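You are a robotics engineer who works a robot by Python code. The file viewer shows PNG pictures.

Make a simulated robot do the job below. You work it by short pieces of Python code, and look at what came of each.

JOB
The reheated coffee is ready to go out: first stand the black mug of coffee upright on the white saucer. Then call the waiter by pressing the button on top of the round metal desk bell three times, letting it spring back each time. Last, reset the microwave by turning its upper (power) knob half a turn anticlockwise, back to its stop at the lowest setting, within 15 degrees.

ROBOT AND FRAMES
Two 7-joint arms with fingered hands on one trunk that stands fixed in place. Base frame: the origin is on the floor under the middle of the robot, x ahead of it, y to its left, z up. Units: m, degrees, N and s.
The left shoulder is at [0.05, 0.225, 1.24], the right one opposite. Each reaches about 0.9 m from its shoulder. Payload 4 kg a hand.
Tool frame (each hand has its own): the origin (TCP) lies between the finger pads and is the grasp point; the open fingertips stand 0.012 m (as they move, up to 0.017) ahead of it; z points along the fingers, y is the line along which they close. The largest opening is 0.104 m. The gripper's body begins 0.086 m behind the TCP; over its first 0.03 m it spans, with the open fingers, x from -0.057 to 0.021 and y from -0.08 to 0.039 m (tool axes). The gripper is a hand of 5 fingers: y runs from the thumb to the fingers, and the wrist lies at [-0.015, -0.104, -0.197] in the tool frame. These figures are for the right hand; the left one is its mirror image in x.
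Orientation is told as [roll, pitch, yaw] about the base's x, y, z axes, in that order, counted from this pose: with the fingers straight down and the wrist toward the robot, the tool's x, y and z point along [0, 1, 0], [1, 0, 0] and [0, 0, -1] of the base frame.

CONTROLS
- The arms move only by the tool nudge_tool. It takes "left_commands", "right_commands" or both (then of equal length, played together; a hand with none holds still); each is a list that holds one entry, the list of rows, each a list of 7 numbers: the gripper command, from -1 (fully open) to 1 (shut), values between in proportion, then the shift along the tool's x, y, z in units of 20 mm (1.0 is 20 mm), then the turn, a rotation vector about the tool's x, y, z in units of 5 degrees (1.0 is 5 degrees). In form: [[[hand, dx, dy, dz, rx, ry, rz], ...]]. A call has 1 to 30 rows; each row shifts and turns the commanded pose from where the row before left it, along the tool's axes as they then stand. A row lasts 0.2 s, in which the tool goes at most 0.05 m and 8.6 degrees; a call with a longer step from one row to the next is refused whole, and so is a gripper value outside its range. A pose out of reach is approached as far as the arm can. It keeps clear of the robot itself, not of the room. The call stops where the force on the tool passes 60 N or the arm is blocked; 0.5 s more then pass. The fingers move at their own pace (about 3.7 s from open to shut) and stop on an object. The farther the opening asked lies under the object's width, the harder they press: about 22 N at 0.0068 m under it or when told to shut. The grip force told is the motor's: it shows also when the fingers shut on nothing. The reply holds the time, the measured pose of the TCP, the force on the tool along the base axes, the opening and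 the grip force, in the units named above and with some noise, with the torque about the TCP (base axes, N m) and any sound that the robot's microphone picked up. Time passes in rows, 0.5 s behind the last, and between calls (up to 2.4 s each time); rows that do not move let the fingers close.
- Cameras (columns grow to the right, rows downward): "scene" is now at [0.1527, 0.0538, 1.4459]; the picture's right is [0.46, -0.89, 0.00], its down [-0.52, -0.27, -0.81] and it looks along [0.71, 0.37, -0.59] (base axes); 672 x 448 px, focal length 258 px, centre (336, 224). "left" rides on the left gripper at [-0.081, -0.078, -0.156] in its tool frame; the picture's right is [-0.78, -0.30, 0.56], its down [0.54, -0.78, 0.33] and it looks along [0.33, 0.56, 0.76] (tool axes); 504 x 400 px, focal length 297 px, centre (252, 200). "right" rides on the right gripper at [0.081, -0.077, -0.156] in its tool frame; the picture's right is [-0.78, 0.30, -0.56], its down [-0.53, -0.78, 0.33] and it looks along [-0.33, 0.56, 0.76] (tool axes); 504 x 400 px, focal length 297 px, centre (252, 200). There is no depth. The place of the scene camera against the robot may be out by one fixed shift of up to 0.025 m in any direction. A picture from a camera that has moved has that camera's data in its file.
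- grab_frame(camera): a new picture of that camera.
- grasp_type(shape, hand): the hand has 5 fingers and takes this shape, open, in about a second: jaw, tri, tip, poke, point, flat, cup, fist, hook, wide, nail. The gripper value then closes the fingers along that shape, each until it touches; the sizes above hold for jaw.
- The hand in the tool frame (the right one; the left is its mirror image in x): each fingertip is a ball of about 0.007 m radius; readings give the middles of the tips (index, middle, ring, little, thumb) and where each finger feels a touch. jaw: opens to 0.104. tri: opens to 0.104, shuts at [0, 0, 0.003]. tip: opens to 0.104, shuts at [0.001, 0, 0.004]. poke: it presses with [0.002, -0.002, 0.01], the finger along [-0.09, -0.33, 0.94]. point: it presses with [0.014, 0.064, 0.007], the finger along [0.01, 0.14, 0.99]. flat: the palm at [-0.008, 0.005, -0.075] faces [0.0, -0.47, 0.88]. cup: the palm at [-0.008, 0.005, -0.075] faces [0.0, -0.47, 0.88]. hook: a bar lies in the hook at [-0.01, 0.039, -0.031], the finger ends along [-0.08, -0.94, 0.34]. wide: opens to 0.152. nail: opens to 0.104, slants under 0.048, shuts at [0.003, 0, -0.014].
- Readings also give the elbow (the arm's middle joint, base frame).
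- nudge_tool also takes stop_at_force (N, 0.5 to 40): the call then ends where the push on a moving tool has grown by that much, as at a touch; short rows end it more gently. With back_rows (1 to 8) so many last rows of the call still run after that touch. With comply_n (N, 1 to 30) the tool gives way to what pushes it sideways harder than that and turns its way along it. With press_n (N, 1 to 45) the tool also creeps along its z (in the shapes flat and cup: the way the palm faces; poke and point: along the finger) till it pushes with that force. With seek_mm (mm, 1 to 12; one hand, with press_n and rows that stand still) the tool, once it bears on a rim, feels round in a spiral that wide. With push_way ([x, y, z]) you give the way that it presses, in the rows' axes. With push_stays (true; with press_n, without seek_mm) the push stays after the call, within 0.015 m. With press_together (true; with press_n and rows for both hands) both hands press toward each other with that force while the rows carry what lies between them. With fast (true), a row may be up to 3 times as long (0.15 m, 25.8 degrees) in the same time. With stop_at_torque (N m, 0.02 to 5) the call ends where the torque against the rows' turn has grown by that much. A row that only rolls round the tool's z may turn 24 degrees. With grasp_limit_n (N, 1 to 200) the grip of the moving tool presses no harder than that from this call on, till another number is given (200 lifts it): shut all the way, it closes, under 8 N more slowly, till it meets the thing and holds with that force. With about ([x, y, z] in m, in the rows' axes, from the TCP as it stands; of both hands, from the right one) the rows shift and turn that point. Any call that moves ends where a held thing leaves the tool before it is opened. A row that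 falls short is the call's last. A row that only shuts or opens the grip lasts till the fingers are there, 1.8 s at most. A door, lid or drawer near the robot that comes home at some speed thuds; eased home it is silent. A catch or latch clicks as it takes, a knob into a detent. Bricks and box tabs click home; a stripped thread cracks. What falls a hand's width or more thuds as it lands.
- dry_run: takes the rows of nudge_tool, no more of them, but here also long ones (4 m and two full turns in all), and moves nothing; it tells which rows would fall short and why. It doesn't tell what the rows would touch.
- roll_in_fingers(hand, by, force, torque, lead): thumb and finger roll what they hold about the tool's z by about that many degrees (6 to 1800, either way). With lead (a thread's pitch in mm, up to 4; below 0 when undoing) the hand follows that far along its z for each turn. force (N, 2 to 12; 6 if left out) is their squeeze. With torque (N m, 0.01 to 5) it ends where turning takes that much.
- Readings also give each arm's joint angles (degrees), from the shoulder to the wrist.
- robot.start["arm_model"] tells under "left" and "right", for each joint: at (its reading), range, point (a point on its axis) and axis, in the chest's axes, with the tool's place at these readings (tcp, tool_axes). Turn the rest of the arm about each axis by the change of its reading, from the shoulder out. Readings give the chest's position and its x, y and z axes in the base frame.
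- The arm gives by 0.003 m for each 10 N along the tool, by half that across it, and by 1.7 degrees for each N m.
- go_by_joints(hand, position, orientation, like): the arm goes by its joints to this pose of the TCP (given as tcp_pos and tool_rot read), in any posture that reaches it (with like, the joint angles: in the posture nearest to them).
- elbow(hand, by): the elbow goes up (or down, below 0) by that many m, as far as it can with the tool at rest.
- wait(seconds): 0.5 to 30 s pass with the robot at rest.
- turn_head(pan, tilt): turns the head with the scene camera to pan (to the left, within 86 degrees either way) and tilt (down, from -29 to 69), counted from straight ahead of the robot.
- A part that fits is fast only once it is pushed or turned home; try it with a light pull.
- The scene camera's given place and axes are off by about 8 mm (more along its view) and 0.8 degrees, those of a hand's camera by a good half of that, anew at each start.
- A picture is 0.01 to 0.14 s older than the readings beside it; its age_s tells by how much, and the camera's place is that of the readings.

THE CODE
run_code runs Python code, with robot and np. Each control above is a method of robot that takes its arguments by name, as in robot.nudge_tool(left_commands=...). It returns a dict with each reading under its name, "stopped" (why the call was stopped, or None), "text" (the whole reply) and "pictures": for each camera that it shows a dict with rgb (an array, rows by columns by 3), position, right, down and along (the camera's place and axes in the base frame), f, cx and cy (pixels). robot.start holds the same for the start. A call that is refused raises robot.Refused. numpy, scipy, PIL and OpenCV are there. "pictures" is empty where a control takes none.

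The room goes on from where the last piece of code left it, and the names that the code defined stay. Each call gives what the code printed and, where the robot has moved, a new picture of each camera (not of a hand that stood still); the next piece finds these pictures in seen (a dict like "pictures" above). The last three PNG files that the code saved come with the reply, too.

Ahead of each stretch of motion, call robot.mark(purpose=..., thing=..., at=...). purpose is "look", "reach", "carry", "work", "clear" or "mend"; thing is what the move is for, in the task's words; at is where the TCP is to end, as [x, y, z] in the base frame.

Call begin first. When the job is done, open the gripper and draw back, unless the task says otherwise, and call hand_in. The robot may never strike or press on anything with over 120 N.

Request:
begin()

```text
The code runs in /workdir/runs/start0.
time: 0.0
left_tcp_pos: [0.5052, 0.4247, 1.3079]
left_tool_rot: [0.0, 0.1, 18.2]
left_wrist_force: [0.5, -0.2, -0.6]
left_wrist_torque: [-0.01, 0.02, -0.01]
left_opening: 0.1035
left_gripper_force: 0.0
left_shape: jaw
left_fingertips: [[-0.0059, 0.0583, 0.0022], [0.011, 0.0599, 0.0032], [0.028, 0.0601, -0.0007], [0.0434, 0.0567, -0.0186], [-0.0003, -0.0589, 0.0016]]
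left_joint angles: [-13.9, 118.4, 37.8, 98.2, 96.5, -77.9, 42.9]
left_elbow: [0.1062, 0.5255, 1.4058]
right_tcp_pos: [0.5144, 0.0, 1.2623]
right_tool_rot: [0.0, 0.1, 18.1]
right_wrist_force: [0.7, 0.3, 0.2]
right_wrist_torque: [-0.01, 0.0, -0.01]
right_opening: 0.1038
right_gripper_force: 0.2
right_shape: jaw
right_fingertips: [[0.0061, 0.0585, 0.0031], [-0.011, 0.0593, 0.0034], [-0.0281, 0.0596, 0.0003], [-0.0433, 0.0565, -0.0187], [-0.0002, -0.0589, 0.0014]]
right_joint angles: [106.2, 23.8, -72.0, 100.6, -102.7, 92.3, -122.0]
right_elbow: [0.3633, -0.348, 1.3378]
chest position: [-0.0007, 0.0015, 1.2403]
chest axes: [[1.0, 0.0, 0.0], [0.0, 1.0, 0.0], [0.0, 0.0, 1.0]]
head pan, tilt: [27.7, 36.2]
at 0 s; pictures: scene, right, left
```

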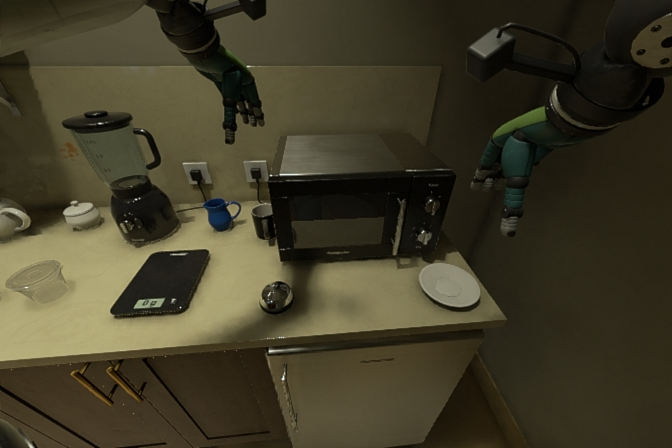

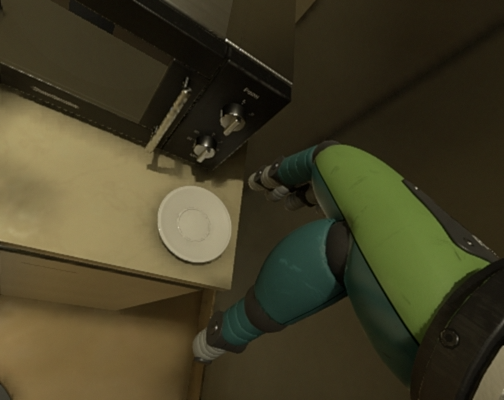

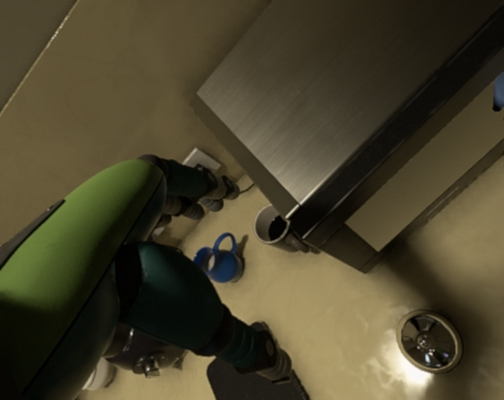

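```python
from PIL import Image
import numpy as np, json
s=robot.start
print(s.keys())
for k,p in s['pictures'].items():
    print(k,{a:b for a,b in p.items() if a!='rgb'})
print(s['arm_model'])
def crop(p,box,sc,name,gain=1.0):
    a=p['rgb'].astype(float)/255
    a=np.clip(a*gain,0,1)**0.7
    im=Image.fromarray((a*255).astype(np.uint8)).crop(box)
    im=im.resize((int(im.width*sc),int(im.height*sc)),Image.BICUBIC); im.save(name)
P=s['pictures']
crop(P['scene'],(180,120,520,350),4,'a.png',1.3)
crop(P['left'],(170,130,490,400),4,'b.png',1.3)
crop(P['right'],(100,30,330,300),4,'c.png',1.3)
```

```text
dict_keys(['stopped', 'text', 'time', 'left_tcp_pos', 'left_tool_rot', 'left_wrist_force', 'left_wrist_torque', 'left_opening', 'left_gripper_force', 'left_shape', 'left_fingertips', 'left_joint angles', 'left_elbow', 'right_tcp_pos', 'right_tool_rot', 'right_wrist_force', 'right_wrist_torque', 'right_opening', 'right_gripper_force', 'right_shape', 'right_fingertips', 'right_joint angles', 'right_elbow', 'chest position', 'chest axes', 'head pan, tilt', 'pictures', 'arm_model'])
scene {'position': array([0.1527, 0.0538, 1.4459]), 'right': array([ 0.4643, -0.8857,  0.    ]), 'down': array([-0.5236, -0.2745, -0.8065]), 'along': array([ 0.7143,  0.3744, -0.5912]), 'f': 258.5, 'cx': 336.0, 'cy': 224.0, 'age_s': 0.105}
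right {'position': array([0.4155, 0.0521, 1.4191]), 'right': array([ 0.522 , -0.6459,  0.557 ]), 'down': array([-0.5724, -0.7495, -0.3326]), 'along': array([ 0.6323, -0.1453, -0.761 ]), 'f': 296.7, 'cx': 252.0, 'cy': 200.0, 'age_s': 0.113}
left {'position': array([0.4563, 0.323 , 1.4653]), 'right': array([-0.039 , -0.8298, -0.5567]), 'down': array([-0.9051,  0.2656, -0.3323]), 'along': array([ 0.4236,  0.4909, -0.7613]), 'f': 296.7, 'cx': 252.0, 'cy': 200.0, 'age_s': 0.101}
{'left': {'at': [-13.87, 118.43, 37.8, 98.2, 96.48, -77.9, 42.86], 'range': [[-66.0, 170.0], [-23.0, 147.0], [-147.0, 147.0], [2.0, 144.0], [-164.0, 164.0], [-115.0, 115.0], [-172.0, 172.0]], 'point': [[0.05, 0.155, 0.0], [0.05, 0.225, 0.0], [0.062, 0.3173, 0.0485], [0.1079, 0.527, 0.1684], [0.2047, 0.4998, 0.2065], [0.4001, 0.4068, 0.2658], [0.4316, 0.4171, 0.2219]], 'axis': [[0.0, -1.0, 0.0], [0.9708, 0.0, -0.2398], [-0.1141, -0.8794, -0.4622], [0.4284, 0.3762, -0.8216], [-0.8709, 0.4142, -0.2644], [-0.2876, -0.8659, -0.4092], [-0.5721, -0.1873, 0.7985]], 'slides': [False, False, False, False, False, False, False], 'tcp': [0.5041, 0.4251, 0.0686], 'tool_axes': [[-0.3117, 0.9502, -0.0004], [0.9502, 0.3117, 0.0002], [0.0004, -0.0003, -1.0]]}, 'right': {'at': [106.2, 23.8, -71.98, 100.56, -102.7, 92.27, -121.99], 'range': [[-66.0, 170.0], [-23.0, 147.0], [-147.0, 147.0], [2.0, 144.0], [-164.0, 164.0], [-115.0, 115.0], [-172.0, 172.0]], 'point': [[0.05, -0.155, 0.0], [0.05, -0.225, 0.0], [0.1423, -0.2674, 0.0268], [0.3632, -0.3488, 0.0974], [0.3938, -0.2554, 0.1409], [0.4199, -0.0469, 0.2196], [0.4513, -0.0366, 0.1756]], 'axis': [[0.0, -1.0, 0.0], [0.279, 0.0, -0.9603], [0.8787, -0.4035, 0.2553], [-0.3852, -0.283, 0.8784], [0.1163, 0.9293, 0.3504], [-0.8085, 0.2935, -0.5101], [0.5719, 0.1869, -0.7987]],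 'slides': [False, False, False, False, False, False, False], 'tcp': [0.5144, -0.0002, 0.0223], 'tool_axes': [[-0.3103, 0.9506, 0.0003], [0.9506, 0.3103, -0.0002], [-0.0003, 0.0003, -1.0]]}}
at 0 s; pictures: a.png, b.png, c.png
```

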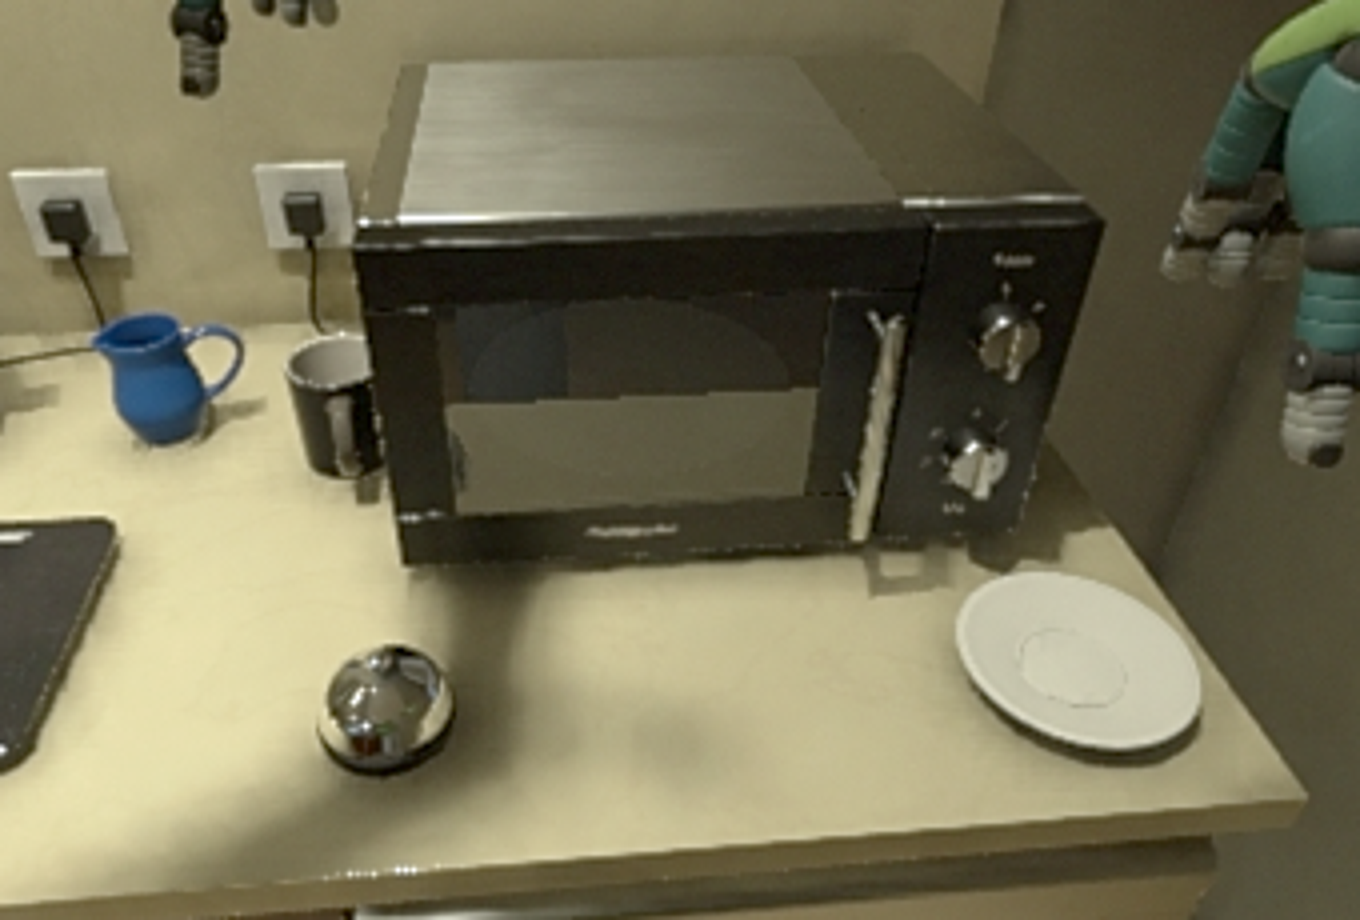

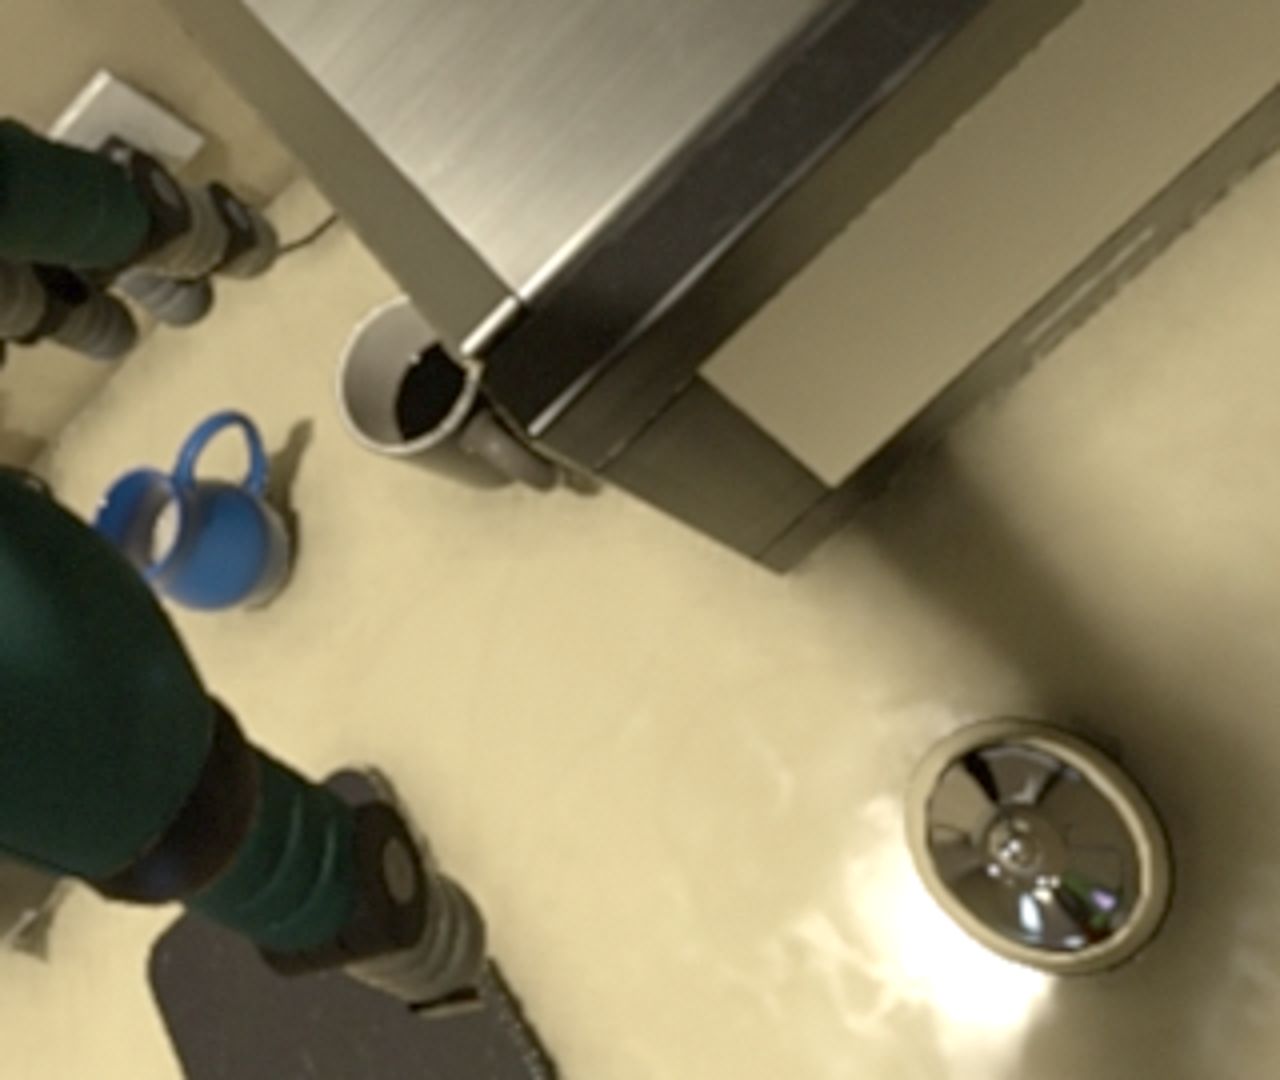

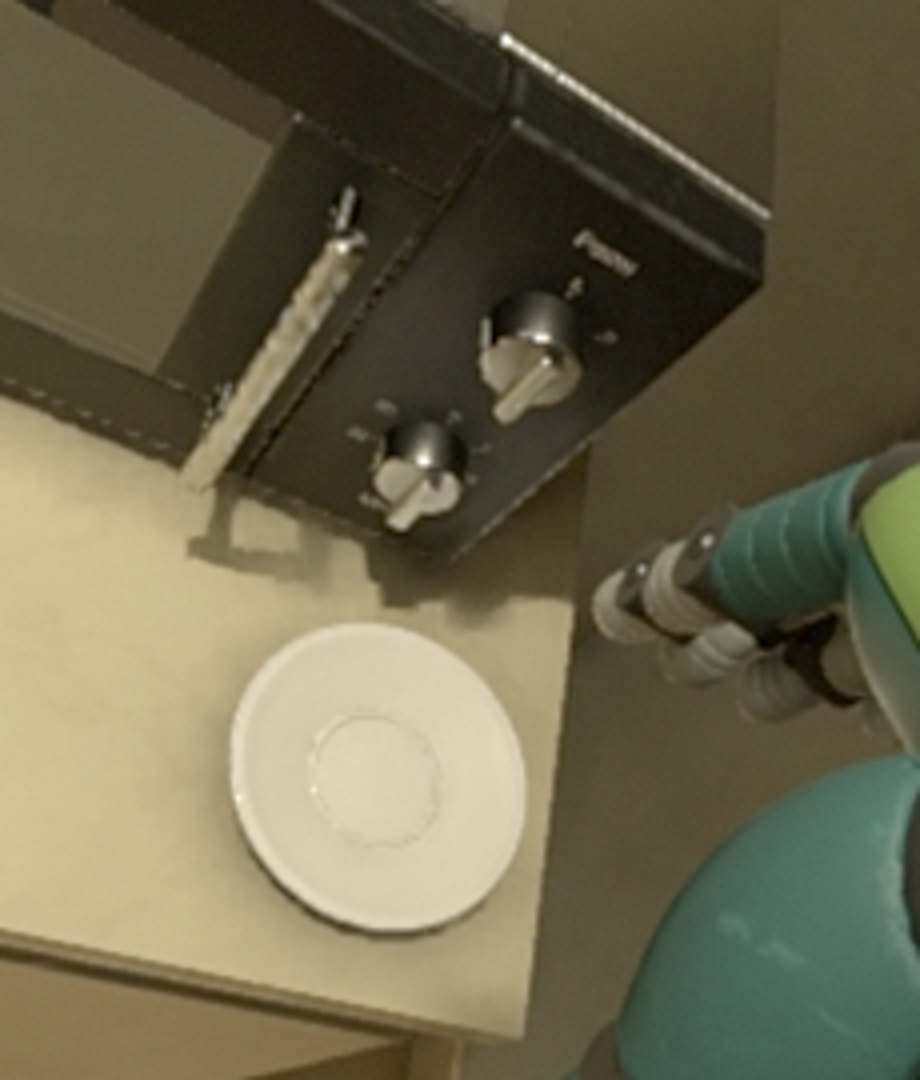

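```python
def ray(p,u,v):
    d=np.array(p['along'])+np.array(p['right'])*(u-p['cx'])/p['f']+np.array(p['down'])*(v-p['cy'])/p['f']
    return np.array(p['position']),d/np.linalg.norm(d)
def tri(*obs):
    A=np.zeros((3,3));b=np.zeros(3);rs=[]
    for p,u,v in obs:
        o,d=ray(p,u,v);M=np.eye(3)-np.outer(d,d);A+=M;b+=M@o;rs.append((o,M))
    x=np.linalg.solve(A,b)
    return x,[float(np.linalg.norm(M@(x-o))) for o,M in rs]
def onz(p,u,v,z):
    o,d=ray(p,u,v);return o+d*(z-o[2])/d[2]
def proj(p,X):
    X=np.atleast_2d(X)-np.array(p['position'])
    z=X@np.array(p['along'])
    return np.stack([p['cx']+p['f']*(X@np.array(p['right']))/z,p['cy']+p['f']*(X@np.array(p['down']))/z],1)
np.set_printoptions(precision=4,suppress=True,linewidth=160)
S=lambda x,y:(P['scene'],180+x/4,120+y/4)
L=lambda x,y:(P['left'],170+x/4,130+y/4)
Rr=lambda x,y:(P['right'],100+x/4,30+y/4)
for n,o in dict(bell=(S(385,660),L(1015,850)),mwBL=(S(405,563),L(783,573)),mwTL=(S(357,245),L(533,435)),
  mwbackTL=(S(400,65),(P['left'],196,92)),
  corner=(S(1305,795),Rr(523,1035)),saucer=(S(1072,667),Rr(376,780)),mwTR=(S(1102,220),Rr(762,280)),mwBR=(S(1018,530),Rr(450,562)),
  knob=(S(1013,358),Rr(525,390)),knob2=(S(983,478),Rr(412,505)),htop=(S(893,322),Rr(345,245)),hbot=(S(858,540),Rr(193,485)),
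  mugrim=(S(337,362),L(410,375)),jugrim=(S(143,332),L(138,523)),socketTL=(S(255,165),L(50,135)),socketTR=(S(345,162),L(103,72))).items():
    print(n,*tri(*o))
crop(P['scene'],(190,180,300,260),10,'a.png',1.5)
crop(P['left'],(230,180,340,280),10,'b.png',1.5)
```

```text
bell [0.4463 0.3742 0.966 ] [0.005532191818084918, 0.00553219181808489]
mwBL [0.553  0.4437 0.9222] [0.0023697054506546917, 0.0023697054506544688]
mwTL [0.5556 0.4434 1.1736] [0.004273858668308701, 0.004273858668308653]
mwbackTL [0.8733 0.6392 1.1631] [0.011945561505482765, 0.011945561505482937]
corner [ 0.6579 -0.1339  0.9045] [0.0011963519460673378, 0.0011963519460672495]
saucer [0.6882 0.0039 0.9112] [0.001709180074274268, 0.0017091800742742571]
mwTR [0.8044 0.0635 1.168 ] [0.0011181998325073396, 0.0011181998325073574]
mwBR [0.8075 0.0604 0.9117] [0.001351904933698606, 0.001351904933698613]
knob [0.7542 0.0906 1.0883] [0.000275619704578471, 0.00027561970457845754]
knob2 [0.7484 0.0897 0.9946] [0.0003354183643869416, 0.00033541836438691906]
htop [0.6918 0.1564 1.1294] [0.0006611524417007002, 0.0006611524417007219]
hbot [0.6982 0.1567 0.9503] [0.001304104368049111, 0.0013041043680491254]
mugrim [0.6576 0.581  0.9921] [0.0030132113426541646, 0.0030132113426543303]
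jugrim [0.6121 0.7465 0.9988] [0.0036561194223298015, 0.0036561194223296333]
socketTL [0.8233 0.785  1.0576] [0.013559648869779721, 0.013559648869779593]
socketTR [0.8613 0.731  1.0569] [0.0036787839484876505, 0.0036787839484875664]
at 0 s; pictures: a.png, b.png
```

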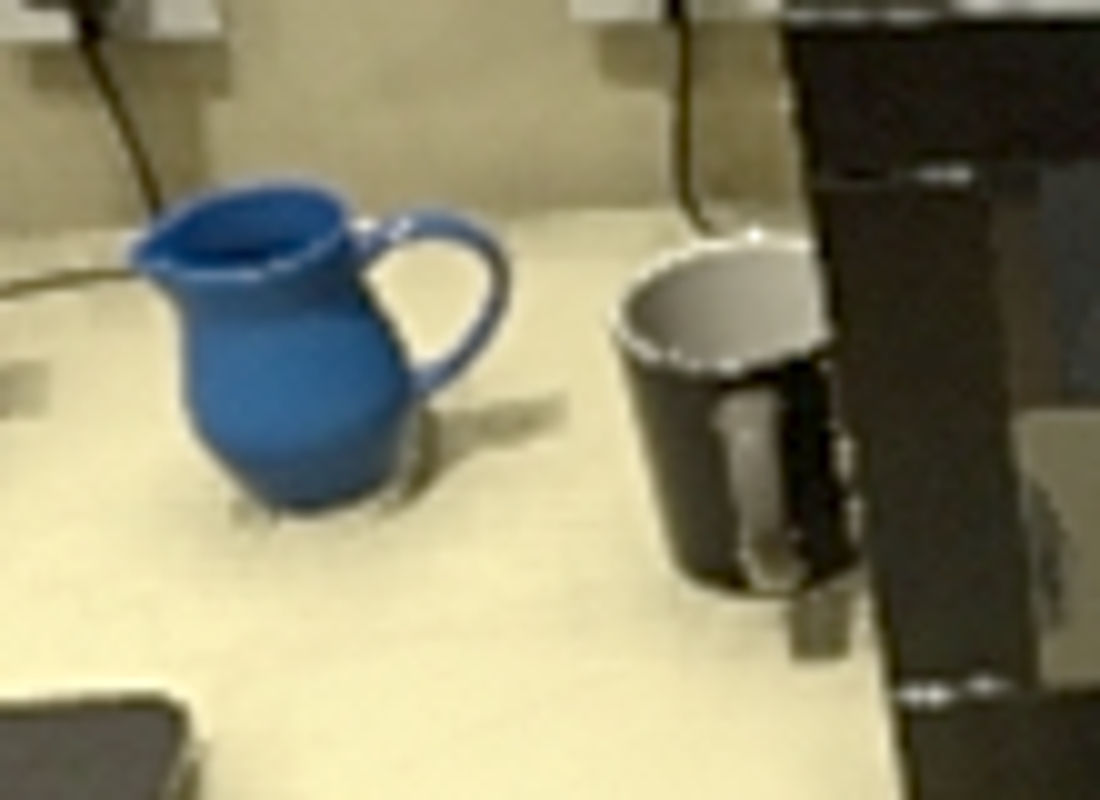

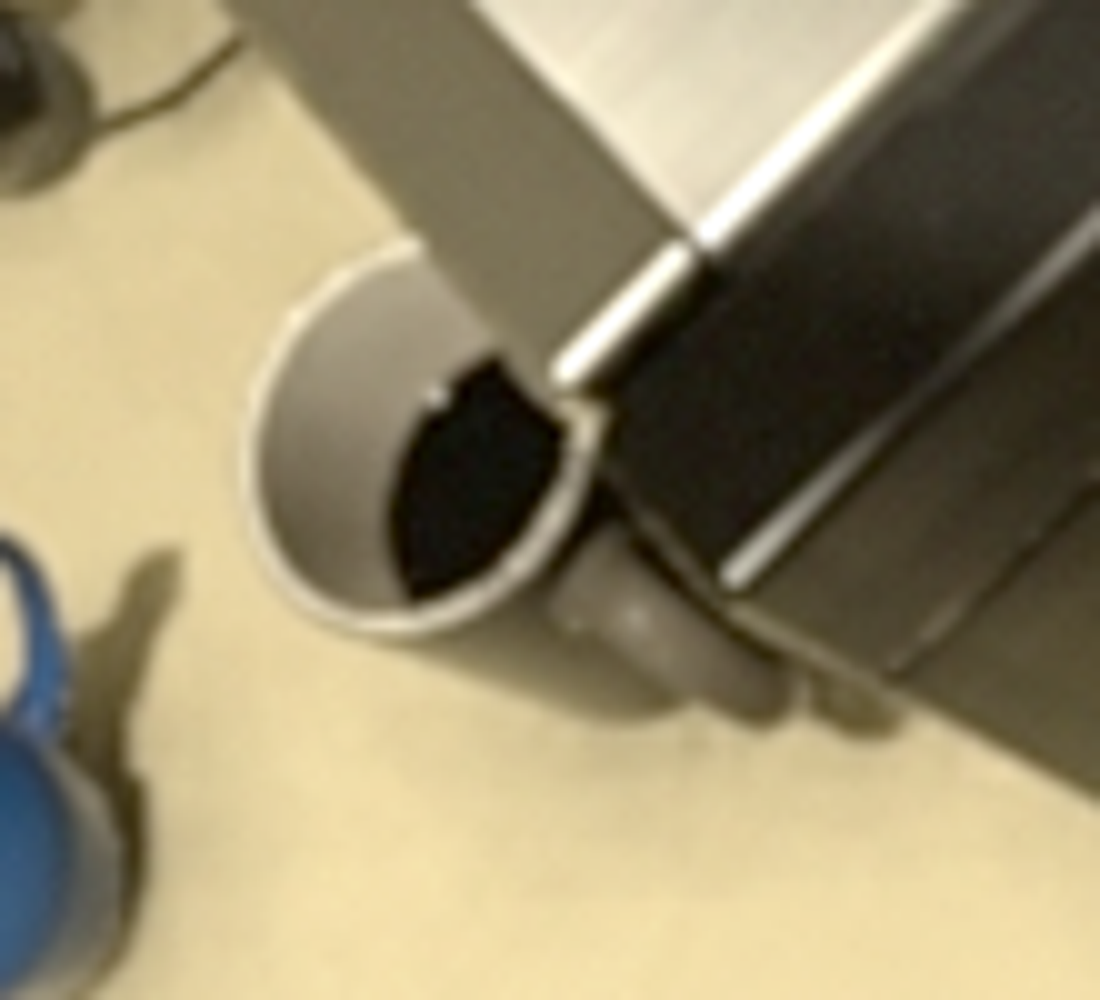

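```python
from scipy.optimize import least_squares
from scipy.spatial.transform import Rotation as Rot, Slerp
th=np.radians(33.3); A_=np.array([np.cos(th),np.sin(th),0]); B_=np.array([-np.sin(th),np.cos(th),0]); Z_=np.array([0,0,1.])
RM=np.stack([A_,B_,Z_],1)
room=lambda X:np.asarray(X)@RM
base=lambda a,b,z:RM@np.array([a,b,z])
rimL=[(230+x/10,180+y/10) for x,y in [(415,240),(330,280),(270,355),(243,450),(255,540),(300,605),(380,635),(470,610),(550,545),(595,460),(605,410)]]
rimS=[(190+x/10,180+y/10) for x,y in [(612,320),(635,275),(690,245),(755,235),(810,240),(640,358),(720,375),(790,360),(828,338)]]
def fitcirc(p,pts,z):
    X=np.array([onz(p,u,v,z) for u,v in pts])[:,:2]
    r=least_squares(lambda c:np.linalg.norm(X-c[:2],axis=1)-c[2],[*X.mean(0),0.04])
    return r.x,np.abs(r.fun).max()
for z in (0.98,0.99,1.0,1.01):
    for n,pts in (('left',rimL),('scene',rimS)):
        c,e=fitcirc(P[n],pts,z);print(z,n,c,round(e,4),room([c[0],c[1],z]))
print('mw left edge (left cam)')
for z in (1.16,1.17):
  print([room(onz(P['left'],u,v,z)) for u,v in [(196,92),(252,180),(285.2,218.5),(302.5,238.8)]])
for n,(u,v,z) in dict(cf0=(0,362,.903),cf1=(250,340,.903),cf2=(506,319,.903),back=(240,202,.903),blbase=(150,232,.903),bltop=(98,120,1.29),blhandle=(160,150,1.2),scale1=(209,250,.92),scale2=(186,310,.92),jugh=(241,208,.98),jugbase=(222,227,.903),mugfoot=(267,240,.903)).items():
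    print(n,room(onz(P['scene'],u,v,z)))
AM=s['arm_model']; CH=np.array(s['chest position'])
def fk(side,q):
    m=AM[side];R=np.eye(3);t=np.zeros(3);pts=[]
    for i in range(7):
        p=np.array(m['point'][i]);ax=np.array(m['axis'][i]);ax=ax/np.linalg.norm(ax)
        pts.append(R@p+t+CH)
        Ri=Rot.from_rotvec(ax*np.radians(q[i]-m['at'][i])).as_matrix()
        t=R@(p-Ri@p)+t;R=R@Ri
    return R@np.array(m['tcp'])+t+CH,R@np.array(m['tool_axes']).T,np.array(pts)
R0=np.array([[0,1,0],[1,0,0],[0,0,-1.]]).T
def rpy2R(r):return Rot.from_euler('xyz',r,degrees=True).as_matrix()@R0
def R2rpy(R):return Rot.from_matrix(R@R0.T).as_euler('xyz',degrees=True)
print(rpy2R(s['left_tool_rot']),fk('left',s['left_joint angles']))
import inspect
print([x for x in dir(robot) if not x.startswith('_')])
```

```text
0.98 left [0.6631 0.5923 0.0412] 0.0011 [0.8794 0.131  0.98  ]
0.98 scene [0.6739 0.595  0.0414] 0.0015 [0.8899 0.1273 0.98  ]
0.99 left [0.6588 0.5867 0.0403] 0.0011 [0.8727 0.1287 0.99  ]
0.99 scene [0.6627 0.5833 0.0405] 0.0014 [0.8742 0.1237 0.99  ]
1.0 left [0.6545 0.5812 0.0395] 0.001 [0.8661 0.1264 1.    ]
1.0 scene [0.6516 0.5717 0.0396] 0.0014 [0.8585 0.1201 1.    ]
1.01 left [0.6503 0.5756 0.0386] 0.001 [0.8595 0.1241 1.01  ]
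1.01 scene [0.6404 0.5601 0.0387] 0.0014 [0.8427 0.1166 1.01  ]
mw left edge (left cam)
[array([1.0937, 0.0439, 1.16  ]), array([0.8334, 0.0729, 1.16  ]), array([0.7507, 0.0727, 1.16  ]), array([0.715 , 0.0729, 1.16  ])]
[array([1.0762, 0.0431, 1.17  ]), array([0.8244, 0.0711, 1.17  ]), array([0.7444, 0.071 , 1.17  ]), array([0.7099, 0.0711, 1.17  ])]
cf0 [0.4845 0.6228 0.903 ]
cf1 [0.4825 0.1194 0.903 ]
cf2 [ 0.4763 -0.4746  0.903 ]
back [1.0809 0.2576 0.903 ]
blbase [0.9105 0.5238 0.903 ]
bltop [0.8175 0.4367 1.29  ]
blhandle [0.8654 0.3581 1.2   ]
scale1 [0.7764 0.2862 0.92  ]
scale2 [0.5633 0.2778 0.92  ]
jugh [0.9104 0.2046 0.98  ]
jugbase [0.9157 0.2869 0.903 ]
mugfoot [0.8281 0.122  0.903 ]
[[-0.3123  0.95   -0.0017]
 [ 0.95    0.3123 -0.0005]
 [ 0.     -0.0017 -1.    ]] (array([0.5034, 0.4266, 1.3085]), array([[-0.3123,  0.95  , -0.0001],
       [ 0.95  ,  0.3123, -0.0015],
       [-0.0014, -0.0007, -1.    ]]), array([[0.0493, 0.1565, 1.2403],
       [0.0493, 0.2265, 1.2403],
       [0.0613, 0.3188, 1.2887],
       [0.1073, 0.5286, 1.4085],
       [0.2041, 0.5014, 1.4466],
       [0.3995, 0.4085, 1.5058],
       [0.431 , 0.4187, 1.4619]]))
['Refused', 'start']
at 0 s; pictures: none, as the robot has not moved
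```

```python
for z in (0.94,0.95,0.96): print('handle',room(onz(P['scene'],266.5,229,z)),room(onz(P['left'],300,245,z)))
print('handle root',room(onz(P['scene'],264.5,219.8,0.982)),room(onz(P['left'],288.5,236.5,0.982)))
def ik(side,p,R,q0,w=0.002):
    rg=np.array(AM[side]['range']);q0=np.clip(np.array(q0,float),rg[:,0]+1.1,rg[:,1]-1.1)
    def f(q):
        pp,RR,_=fk(side,q)
        return np.r_[(pp-p)*100,Rot.from_matrix(RR@R.T).as_rotvec()*20,(q-q0)*w]
    r=least_squares(f,q0,bounds=(rg[:,0]+1,rg[:,1]-1))
    return r.x,np.linalg.norm(r.fun[:3])/100,np.degrees(np.linalg.norm(r.fun[3:6])/20)
def Rg(psi,phi): return rpy2R([-phi,0,33.3+psi])
def rows_from(p0,R0_,poses,grips):
    rows=[];p,R=np.array(p0),R0_
    if np.isscalar(grips):grips=[grips]*len(poses)
    for (pn,Rn),g in zip(poses,grips):
        rows.append([float(g),*map(float,R.T@(pn-p)/0.02),*map(float,np.degrees(Rot.from_matrix(R.T@Rn).as_rotvec())/5)])
        p,R=pn,Rn
    return rows
def ease(n):
    t=np.arange(1,n+1)/n; return 0.5-0.5*np.cos(np.pi*t)
from math import comb
def bez(ctrl,Ra,Rb,n,rs=(0,1)):
    ctrl=np.array(ctrl);k=len(ctrl)-1;sl=Slerp([0,1],Rot.from_matrix([Ra,Rb]));out=[]
    for u in ease(n):
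        p=sum(comb(k,i)*u**i*(1-u)**(k-i)*ctrl[i] for i in range(k+1))
        out.append((p,sl(np.clip((u-rs[0])/(rs[1]-rs[0]),0,1)).as_matrix()))
    return out
last=s
def cur(side): return np.array(last[side+'_tcp_pos']),rpy2R(last[side+'_tool_rot'])
mug=np.array([0.869,0.1265,0.995])
for psi,phi in ((-30,15),(-30,20),(-35,15),(-25,20)):
    R=Rg(psi,phi);p=base(mug[0],mug[1],0.97)
    q,e,er=ik('left',p,R,s['left_joint angles'])
    pts=fk('left',q)[2]
    print(psi,phi,q.round(0),round(e,4),round(er,2),'cam',room(p+R@[-.081,-.078,-.156]),'wrist',room(pts[5]),'elbow',room(pts[3]),'index',room(p+R@[-.006,.059,.003]),'thumb',room(p+R@[0,-.047,.003]))
p0,Rc=cur('left');R=Rg(-30,18)
pre=base(0.862,0.150,1.075)
poses=bez([p0,base(0.74,0.17,1.30),base(0.85,0.18,1.22),pre],Rc,R,16,(0,0.8))
d=robot.dry_run(left_commands=[rows_from(p0,Rc,poses+[(base(mug[0],mug[1],0.97),R)],-1)])
print(d)
```

```text
handle [0.8388 0.1191 0.94  ] [0.822  0.1232 0.94  ]
handle [0.8253 0.116  0.95  ] [0.817  0.1212 0.95  ]
handle [0.8119 0.1128 0.96  ] [0.812  0.1192 0.96  ]
handle root [0.8307 0.1177 0.982 ] [0.8298 0.1213 0.982 ]
-30 15 [-65. 125.  23.  57. 163. -29. -30.] 0.0227 5.77 cam [0.7825 0.1327 1.1416] wrist [0.7745 0.222  1.17  ] elbow [0.4836 0.292  1.3106] index [0.9168 0.0913 0.9687] thumb [0.8279 0.1493 0.9671]
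-30 20 [-65. 123.  25.  58. 163. -30. -29.] 0.0288 7.69 cam [0.7901 0.1458 1.1443] wrist [0.7722 0.2309 1.1698] elbow [0.48   0.3024 1.3069] index [0.9168 0.0912 0.9692] thumb [0.8278 0.1491 0.9672]
-35 15 [-65. 124.  24.  57. 163. -31. -35.] 0.0274 7.16 cam [0.7834 0.1402 1.1416] wrist [0.7754 0.224  1.1734] elbow [0.4827 0.2946 1.3098] index [0.9136 0.0873 0.9687] thumb [0.8301 0.1528 0.9671]
-25 20 [-65. 123.  24.  58. 163. -28. -25.] 0.0238 6.19 cam [0.7887 0.1388 1.1443] wrist [0.7709 0.229  1.166 ] elbow [0.4808 0.3002 1.3076] index [0.9197 0.0955 0.9692] thumb [0.826  0.1454 0.9672]
{'stopped': None, 'text': 'left hand would fall short: row 17 (row 17: joint 1, 5 at its end (1 is at the shoulder); short by 0.085 m and 0.0 degrees; another posture of the arm reaches the last pose)\nleft fingertips at the last pose, as now bent (base frame): [[0.715, 0.58, 0.97], [0.715, 0.596, 0.964], [0.715, 0.613, 0.963], [0.711, 0.633, 0.976], [0.598, 0.579, 0.969]]', 'left hand would fall short': 'row 17 (row 17: joint 1, 5 at its end (1 is at the shoulder); short by 0.085 m and 0.0 degrees; another posture of the arm reaches the last pose)', 'left fingertips at the last pose, as now bent (base frame)': [[0.715, 0.58, 0.97], [0.715, 0.596, 0.964], [0.715, 0.613, 0.963], [0.711, 0.633, 0.976], [0.598, 0.579, 0.969]], 'pictures': {}}
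at 0 s; pictures: scene
```

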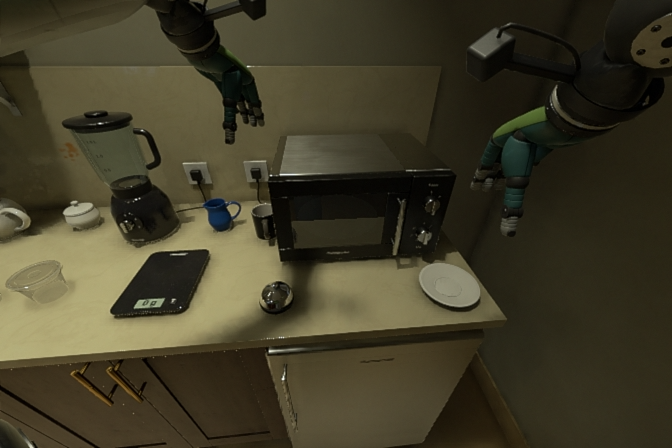

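```python
rng=np.random.default_rng(0)
def allik(side,p,R,n=40):
    rg=np.array(AM[side]['range']);out=[]
    for i in range(n):
        q,e,er=ik(side,p,R,rng.uniform(rg[:,0],rg[:,1]),w=0.0005)
        if e<0.001 and er<0.5:
            out.append((np.min(np.minimum(q-rg[:,0],rg[:,1]-q)),q))
    return out
R=Rg(-30,18);p=base(mug[0],mug[1],0.97)
sol=allik('left',p,R,80)
sol.sort(key=lambda x:x[1][0])
for m,q in sol:
    pts=fk('left',q)[2];print(round(m),q.round(0),'elbow',room(pts[3]),'wr',room(pts[5]))
```

```text
32 [ 58.  42.  -0.  34.  54. -74. -27.] elbow [0.4873 0.2323 1.12  ] wr [0.8161 0.2438 1.153 ]
32 [ 58.  43.  -3.  34.  57. -74. -26.] elbow [0.487  0.2364 1.1217] wr [0.8161 0.2438 1.153 ]
32 [ 58.  41.   5.  34.  49. -76. -28.] elbow [0.4879 0.2251 1.1176] wr [0.8161 0.2438 1.153 ]
32 [ 58.  40.   8.  34.  46. -77. -28.] elbow [0.4884 0.2199 1.1163] wr [0.8161 0.2438 1.153 ]
32 [ 58.  45. -11.  34.  64. -72. -25.] elbow [0.4865 0.2462 1.1269] wr [0.8161 0.2438 1.153 ]
32 [ 59.  46. -13.  34.  65. -71. -25.] elbow [0.4864 0.2482 1.1282] wr [0.8161 0.2438 1.153 ]
16 [  59.   47.  -16.   34. -111.   70.  156.] elbow [0.4864 0.2521 1.1311] wr [0.8162 0.2438 1.153 ]
32 [ 59.  47. -17.  34.  69. -70. -24.] elbow [0.4863 0.2531 1.1317] wr [0.8161 0.2438 1.153 ]
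32 [ 59.  37.  17.  34.  37. -79. -31.] elbow [0.4899 0.2061 1.1145] wr [0.8161 0.2438 1.153 ]
21 [  59.   37.   17.   34. -143.   79.  149.] elbow [0.4899 0.2062 1.1147] wr [0.8162 0.2438 1.153 ]
32 [ 60.  36.  21.  34.  33. -79. -32.] elbow [0.4906 0.1999 1.1145] wr [0.8161 0.2438 1.153 ]
32 [ 60.  36.  22.  34.  32. -79. -32.] elbow [0.4908 0.199  1.1146] wr [0.8161 0.2438 1.153 ]
32 [ 60.  48. -23.  34.  74. -68. -24.] elbow [0.4862 0.2589 1.1366] wr [0.8161 0.2438 1.153 ]
32 [ 61.  34.  28.  34.  25. -81. -34.] elbow [0.4923 0.1883 1.1158] wr [0.8161 0.2438 1.153 ]
15 [ 62.  51. -33.  34. -98.  66. 157.] elbow [0.4864 0.2675 1.1461] wr [0.8162 0.2438 1.153 ]
4 [  62.   32.   33.   34. -160.   81.  144.] elbow [0.4935 0.1806 1.1178] wr [0.8162 0.2438 1.153 ]
32 [ 62.  51. -34.  34.  83. -66. -23.] elbow [0.4864 0.2682 1.1468] wr [0.8161 0.2438 1.153 ]
32 [ 62.  32.  35.  34.  18. -81. -36.] elbow [0.494  0.1778 1.1185] wr [0.8161 0.2438 1.153 ]
1 [  63.   31.   36.   34. -163.   82.  143.] elbow [0.4943 0.1758 1.1194] wr [0.8162 0.2438 1.153 ]
15 [ 65.  53. -47.  34. -86.  62. 157.] elbow [0.4873 0.2767 1.1608] wr [0.8162 0.2438 1.153 ]
32 [ 68.  27.  55.  34.  -3. -82. -43.] elbow [0.4997 0.1497 1.1348] wr [0.8161 0.2438 1.153 ]
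16 [ 71.  56. -66.  34. -72.  58. 156.] elbow [0.489  0.2833 1.1801] wr [0.8162 0.2438 1.153 ]
32 [ 74.  56. -74.  34. 114. -56. -25.] elbow [0.4899 0.2847 1.1878] wr [0.8161 0.2438 1.153 ]
32 [ 77.  57. -83.  34. 121. -54. -26.] elbow [0.491  0.2852 1.1971] wr [0.8161 0.2438 1.153 ]
32 [ 81.  57. -92.  34. 128. -53. -27.] elbow [0.4923 0.2846 1.206 ] wr [0.8161 0.2438 1.153 ]
31 [ 82.  23.  96.  34. 133.  76. 123.] elbow [0.5112 0.1236 1.1961] wr [0.8161 0.2438 1.153 ]
20 [ 83.  57. -97.  34. -48.  52. 152.] elbow [0.4932 0.2836 1.2116] wr [0.8162 0.2438 1.153 ]
32 [ 83.  24.  98.  34. 130.  76. 123.] elbow [0.5117 0.1238 1.2   ] wr [0.8161 0.2438 1.153 ]
32 [ 84.  24. 100.  34. 128.  75. 122.] elbow [0.5122 0.1242 1.2038] wr [0.8161 0.2438 1.153 ]
29 [  84.   57. -100.   34.  135.  -51.  -29.] elbow [0.4937 0.2831 1.2147] wr [0.8161 0.2438 1.153 ]
22 [  86.   56. -107.   34.  -40.   50.  150.] elbow [0.4948 0.2812 1.2212] wr [0.8162 0.2438 1.153 ]
27 [ 91.  26. 120.  34. 106.  68. 119.] elbow [0.5151 0.135  1.2356] wr [0.8161 0.2438 1.153 ]
24 [ 92.  26. 123.  34. -77. -68. -62.] elbow [0.5152 0.137  1.239 ] wr [0.8161 0.2438 1.153 ]
23 [ 92.  27. 124.  34. 102.  67. 118.] elbow [0.5153 0.1384 1.2408] wr [0.8161 0.2438 1.153 ]
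22 [ 93.  27. 125.  34. 101.  67. 118.] elbow [0.5154 0.1395 1.2423] wr [0.8161 0.2438 1.153 ]
21 [ 93.  27. 126.  34. -80. -66. -62.] elbow [0.5154 0.1401 1.2433] wr [0.8161 0.2438 1.153 ]
12 [  96.   53. -135.   34.  -14.   47.  142.] elbow [0.5002 0.2667 1.2475] wr [0.8162 0.2438 1.153 ]
11 [ 96.  29. 136.  34.  88.  63. 118.] elbow [0.5157 0.1523 1.2561] wr [0.8161 0.2438 1.153 ]
6 [ 97.  31. 141.  34.  83.  61. 118.] elbow [0.5155 0.1585 1.2609] wr [0.8161 0.2438 1.153 ]
5 [  97.   52. -142.   34.   -7.   47.  140.] elbow [0.5016 0.2614 1.2533] wr [0.8162 0.2438 1.153 ]
1 [ 98.  32. 146.  34.  77.  59. 118.] elbow [0.5152 0.1655 1.2654] wr [0.8161 0.2438 1.153 ]
1 [ 98.  32. 146.  34.  77.  59. 118.] elbow [0.5152 0.1655 1.2654] wr [0.8161 0.2438 1.153 ]
1 [ 98.  32. 146.  34.  77.  59. 118.] elbow [0.5152 0.1655 1.2654] wr [0.8161 0.2438 1.153 ]
1 [ 98.  32. 146.  34.  77.  59. 118.] elbow [0.5152 0.1655 1.2654] wr [0.8161 0.2438 1.153 ]
1 [ 98.  32. 146.  34.  77.  59. 118.] elbow [0.5152 0.1655 1.2654] wr [0.8161 0.2438 1.153 ]
1 [  98.   51. -146.   34.   -3.   47.  138.] elbow [0.5025 0.2579 1.2565] wr [0.8162 0.2438 1.153 ]
1 [  98.   51. -146.   34.   -3.   47.  138.] elbow [0.5025 0.2579 1.2565] wr [0.8162 0.2438 1.153 ]
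1 [  98.   51. -146.   34.   -3.   47.  138.] elbow [0.5025 0.2579 1.2565] wr [0.8162 0.2438 1.153 ]
1 [  98.   32.  146.   34. -103.  -59.  -62.] elbow [0.5152 0.1654 1.2655] wr [0.8161 0.2438 1.153 ]
at 0 s; pictures: none, as the robot has not moved
```

```python
def handpts(side,p,R):
    sx=1 if side=='right' else -1
    pts=[([0.006,0.059,0.003],.009),([-.011,.059,.004],.009),([-.028,.06,0],.009),([-.043,.057,-.019],.009),([0,-.06,.002],.009),
         ([0.008,0.06,-.04],.014),([-.045,0.05,-.06],.014),([0.008,-.05,-.05],.016),([0.005,0.02,-.09],.02),([-.04,0.02,-.09],.02),([-.015,-.04,-.11],.04),
         ([0.081,-.077,-.156],.035),([-.015,-.075,-.16],.045),([-.015,-.104,-.197],.055)]
    return [(p+R@(np.array(x)*[sx,1,1]),r) for x,r in pts]
def boxd(X,lo,hi):
    X=room(X);d=np.maximum(np.maximum(np.array(lo)-X,X-np.array(hi)),0);return np.linalg.norm(d)
MW=([0.705,-0.392,0.9],[1.06,0.072,1.175]); BL=([0.80,0.34,0.9],[1.05,0.65,1.31]); JUG=([0.87,0.2,0.9],[0.97,0.34,1.0])
def clr(side,p,R,box): 
    d=[boxd(x,*box)-r for x,r in handpts(side,p,R)];return round(min(d),3),int(np.argmin(d))
q0=np.array(s['left_joint angles'])
R=Rg(-28,18)
for tgt in [(0.84,0.17,1.20),(0.85,0.16,1.12)]:
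    q1,e,er=ik('left',base(*tgt),R,[75,55,-45,40,90,-70,-23])
    print(tgt,q1.round(1),e)
    for u in np.linspace(0,1,11):
        p,RR,pts=fk('left',q0+(q1-q0)*u);print(room(p),R2rpy(RR).round(0),clr('left',p,RR,MW),clr('left',p,RR,BL),room(pts[3]))
```

```text
(0.84, 0.17, 1.2) [ 87.7  60.9 -46.9  44.   83.2 -84.5  -8.9] 1.9061939959028554e-06
[0.655  0.0802 1.3085] [-0.  0. 18.] (np.float64(0.121), 1) (np.float64(0.237), 6) [0.3798 0.3829 1.4085]
[0.6842 0.155  1.3224] [-4. -2. 24.] (np.float64(0.152), 0) (np.float64(0.153), 3) [0.3632 0.4144 1.3826]
[0.705  0.222  1.3177] [-9. -2. 28.] (np.float64(0.19), 0) (np.float64(0.079), 3) [0.3537 0.4369 1.3502]
[0.7214 0.2741 1.2971] [-13.  -2.  31.] (np.float64(0.219), 0) (np.float64(0.021), 3) [0.3522 0.4496 1.3147]
[0.7371 0.3067 1.2658] [-17.  -0.  31.] (np.float64(0.234), 0) (np.float64(-0.005), 3) [0.3588 0.4521 1.2798]
[0.7539 0.318  1.231 ] [-21.   1.  30.] (np.float64(0.233), 0) (np.float64(-0.014), 6) [0.373  0.4448 1.2492]
[0.7723 0.3093 1.1997] [-23.   2.  26.] (np.float64(0.216), 0) (np.float64(-0.02), 9) [0.393  0.4286 1.2261]
[0.7915 0.2845 1.1778] [-24.   2.  22.] (np.float64(0.185), 0) (np.float64(-0.02), 9) [0.4168 0.4052 1.2131]
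[0.8102 0.249  1.1693] [-24.   2.  17.] (np.float64(0.145), 0) (np.float64(-0.014), 10) [0.4417 0.3764 1.2119]
[0.8268 0.2089 1.1765] [-22.   1.  11.] (np.float64(0.099), 0) (np.float64(-0.006), 12) [0.4647 0.3443 1.2232]
[0.84 0.17 1.2 ] [-18.  -0.   5.] (np.float64(0.06), 0) (np.float64(0.038), 13) [0.4829 0.3111 1.2467]
(0.85, 0.16, 1.12) [ 76.3  62.  -46.1  46.5  87.6 -75.5 -10.2] 2.9370224722245935e-06
[0.655  0.0802 1.3085] [-0.  0. 18.] (np.float64(0.121), 1) (np.float64(0.237), 6) [0.3798 0.3829 1.4085]
[0.6851 0.1492 1.3154] [-4. -1. 23.] (np.float64(0.143), 0) (np.float64(0.158), 3) [0.3655 0.4126 1.3827]
[0.708  0.2112 1.3057] [-8. -2. 27.] (np.float64(0.172), 0) (np.float64(0.087), 3) [0.357  0.4342 1.3511]
[0.7265 0.2603 1.2817] [-13.  -1.  29.] (np.float64(0.198), 0) (np.float64(0.026), 6) [0.3553 0.447  1.3166]
[0.7435 0.2921 1.2474] [-17.  -0.  29.] (np.float64(0.212), 0) (np.float64(-0.012), 6) [0.3604 0.4507 1.282 ]
[0.7606 0.3048 1.2086] [-20.   1.  28.] (np.float64(0.214), 0) (np.float64(-0.014), 6) [0.3722 0.4453 1.2503]
[0.7786 0.2987 1.171 ] [-22.   2.  25.] (np.float64(0.203), 0) (np.float64(-0.02), 9) [0.3894 0.4316 1.2241]
[0.7972 0.2767 1.14  ] [-23.   2.  21.] (np.float64(0.177), 0) (np.float64(-0.02), 9) [0.4107 0.4105 1.2058]
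[0.8157 0.2428 1.1196] [-23.   2.  16.] (np.float64(0.138), 0) (np.float64(-0.015), 12) [0.4341 0.3835 1.1971]
[0.8336 0.2022 1.1125] [-21.   1.  11.] (np.float64(0.093), 0) (np.float64(-0.021), 13) [0.4573 0.3522 1.199 ]
[0.85 0.16 1.12] [-18.   0.   5.] (np.float64(0.045), 0) (np.float64(0.01), 13) [0.4782 0.3184 1.2118]
at 0 s; pictures: none, as the robot has not moved
```

```python
x,e=tri((P['scene'],128,226),(P['left'],148,367));print('blender knob',room(x),e)
BL=([0.82,0.36,0.9],[1.05,0.65,1.30])
p0,Rc=cur('left')
for tgt,R in [((0.76,0.16,1.22),Rg(-25,12)),((0.80,0.16,1.20),Rg(-28,16)),((0.72,0.15,1.24),Rg(-24,10))]:
  for j3 in (-20,-40,-60,-80,-100,-120):
    def f(q):
        pp,RR,_=fk('left',q)
        return np.r_[(pp-base(*tgt))*100,Rot.from_matrix(RR@R.T).as_rotvec()*20,(q[2]-j3)*0.1]
    q1=least_squares(f,[85,60,j3,55,90,-75,-10]).x
    dev=0;cm=cb=1;rd=0
    for u in np.linspace(0,1,21):
        p,RR,pts=fk('left',q0+(q1-q0)*u);d=base(*tgt)-p0;d/=np.linalg.norm(d)
        dev=max(dev,np.linalg.norm((p-p0)-d*((p-p0)@d)));cm=min(cm,clr('left',p,RR,MW)[0]);cb=min(cb,clr('left',p,RR,BL)[0])
    print(tgt,q1.round(0),'dev',round(dev,3),'mw',cm,'bl',cb)
```

```text
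blender knob [0.8461 0.5341 0.9814] [0.00744649309842753, 0.007446493098427863]
(0.76, 0.16, 1.22) [ 65.  67. -20.  77.  73. -94.  10.] dev 0.125 mw 0.063 bl 0.049
(0.76, 0.16, 1.22) [ 76.  73. -40.  77.  82. -86.  11.] dev 0.121 mw 0.063 bl 0.053
(0.76, 0.16, 1.22) [ 90.  77. -60.  77.  88. -81.  12.] dev 0.122 mw 0.063 bl 0.053
(0.76, 0.16, 1.22) [106.  78. -80.  77.  93. -77.  12.] dev 0.125 mw 0.063 bl 0.053
(0.76, 0.16, 1.22) [ 122.   78. -100.   77.   97.  -74.   11.] dev 0.126 mw 0.061 bl 0.055
(0.76, 0.16, 1.22) [ 137.   77. -120.   77.  102.  -70.   11.] dev 0.125 mw 0.051 bl 0.06
(0.8, 0.16, 1.2) [ 69.  61. -20.  63.  71. -92.  -1.] dev 0.159 mw 0.05 bl 0.009
(0.8, 0.16, 1.2) [ 78.  67. -40.  63.  83. -85.   1.] dev 0.149 mw 0.05 bl 0.018
(0.8, 0.16, 1.2) [ 89.  71. -60.  63.  92. -79.   1.] dev 0.144 mw 0.05 bl 0.024
(0.8, 0.16, 1.2) [102.  72. -80.  63. 100. -75.   1.] dev 0.142 mw 0.05 bl 0.028
(0.8, 0.16, 1.2) [ 116.   72. -100.   62.  107.  -70.   -0.] dev 0.141 mw 0.05 bl 0.035
(0.8, 0.16, 1.2) [ 129.   71. -120.   62.  115.  -66.   -2.] dev 0.136 mw 0.041 bl 0.046
(0.72, 0.15, 1.24) [ 64.  71. -20.  87.  74. -96.  17.] dev 0.102 mw 0.07 bl 0.083
(0.72, 0.15, 1.24) [ 77.  77. -40.  87.  82. -89.  19.] dev 0.101 mw 0.07 bl 0.084
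(0.72, 0.15, 1.24) [ 93.  79. -60.  87.  86. -85.  19.] dev 0.105 mw 0.07 bl 0.081
(0.72, 0.15, 1.24) [110.  81. -80.  87.  90. -81.  19.] dev 0.109 mw 0.07 bl 0.078
(0.72, 0.15, 1.24) [ 127.   81. -100.   87.   93.  -78.   19.] dev 0.112 mw 0.066 bl 0.077
(0.72, 0.15, 1.24) [ 143.   79. -120.   87.   96.  -75.   19.] dev 0.112 mw 0.056 bl 0.079
at 0 s; pictures: none, as the robot has not moved
```

```python
def show(r,side):
    print('t',r.get('time'),'stopped',r['stopped'])
    print('room',room(r[side+'_tcp_pos']))
    for k in r:
        if k.startswith(side) or (k not in('text','pictures','stopped','time','chest position','chest axes','head pan, tilt') and not k.startswith(('left','right'))):print(' ',k,r[k])
tp=base(0.73,0.155,1.242);R=Rg(-24,10)
q1,e,er=ik('left',tp,R,[77,76,-40,85,82,-89,17]);print(q1)
robot.mark(purpose='reach',thing='black mug of coffee',at=[float(v) for v in base(mug[0],mug[1],0.97)])
last=robot.go_by_joints(hand='left',position=tp.tolist(),orientation=R2rpy(R).tolist(),like=q1.tolist())
show(last,'left')
```

```text
[ 77.8786  75.5167 -39.8934  84.127   81.1633 -89.5205  16.8865]
t 3.8 stopped None
room [0.7299 0.1546 1.2423]
  left_tcp_pos [0.5252, 0.53, 1.2423]
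  left_tool_rot [-10.1, -0.1, 9.4]
  left_wrist_force [-0.4, -1.0, 0.1]
  left_wrist_torque [0.01, -0.01, -0.02]
  left_opening 0.1035
  left_gripper_force 0.0
  left_shape jaw
  left_fingertips [[-0.0059, 0.0583, 0.0022], [0.011, 0.0599, 0.0032], [0.028, 0.0601, -0.0007], [0.0434, 0.0567, -0.0186], [-0.0003, -0.0589, 0.0016]]
  left_joint angles [82.0, 76.7, -45.6, 84.0, 82.9, -88.0, 17.0]
  left_elbow [0.1399, 0.5617, 1.2403]
at 4 s; pictures: scene, left
```

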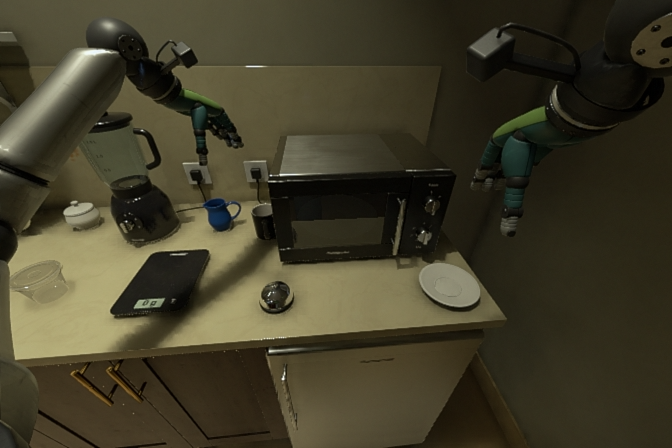

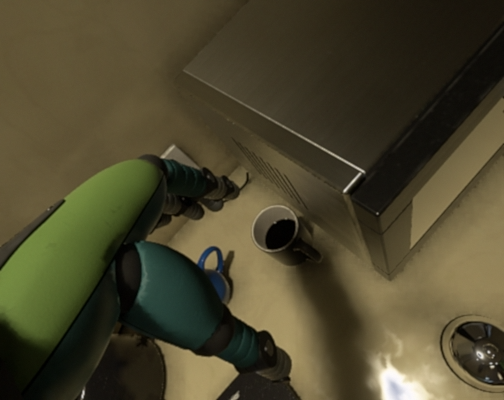

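```python
def avg(cam,n=6):
    ps=[robot.grab_frame(camera=cam)['pictures'][cam] for _ in range(n)]
    p=dict(ps[0]);p['rgb']=np.mean([x['rgb'] for x in ps],0)
    for k in('position','right','down','along'):p[k]=np.mean([x[k] for x in ps],0)
    return p
L1=avg('left');S1=avg('scene')
crop(L1,(230,160,410,300),7,'a.png',1.6)
crop(S1,(70,10,300,180),5,'b.png',1.8)
print(room(L1['position']))
```

```text
[0.6376 0.1373 1.4089]
at 4 s; pictures: a.png, b.png
```

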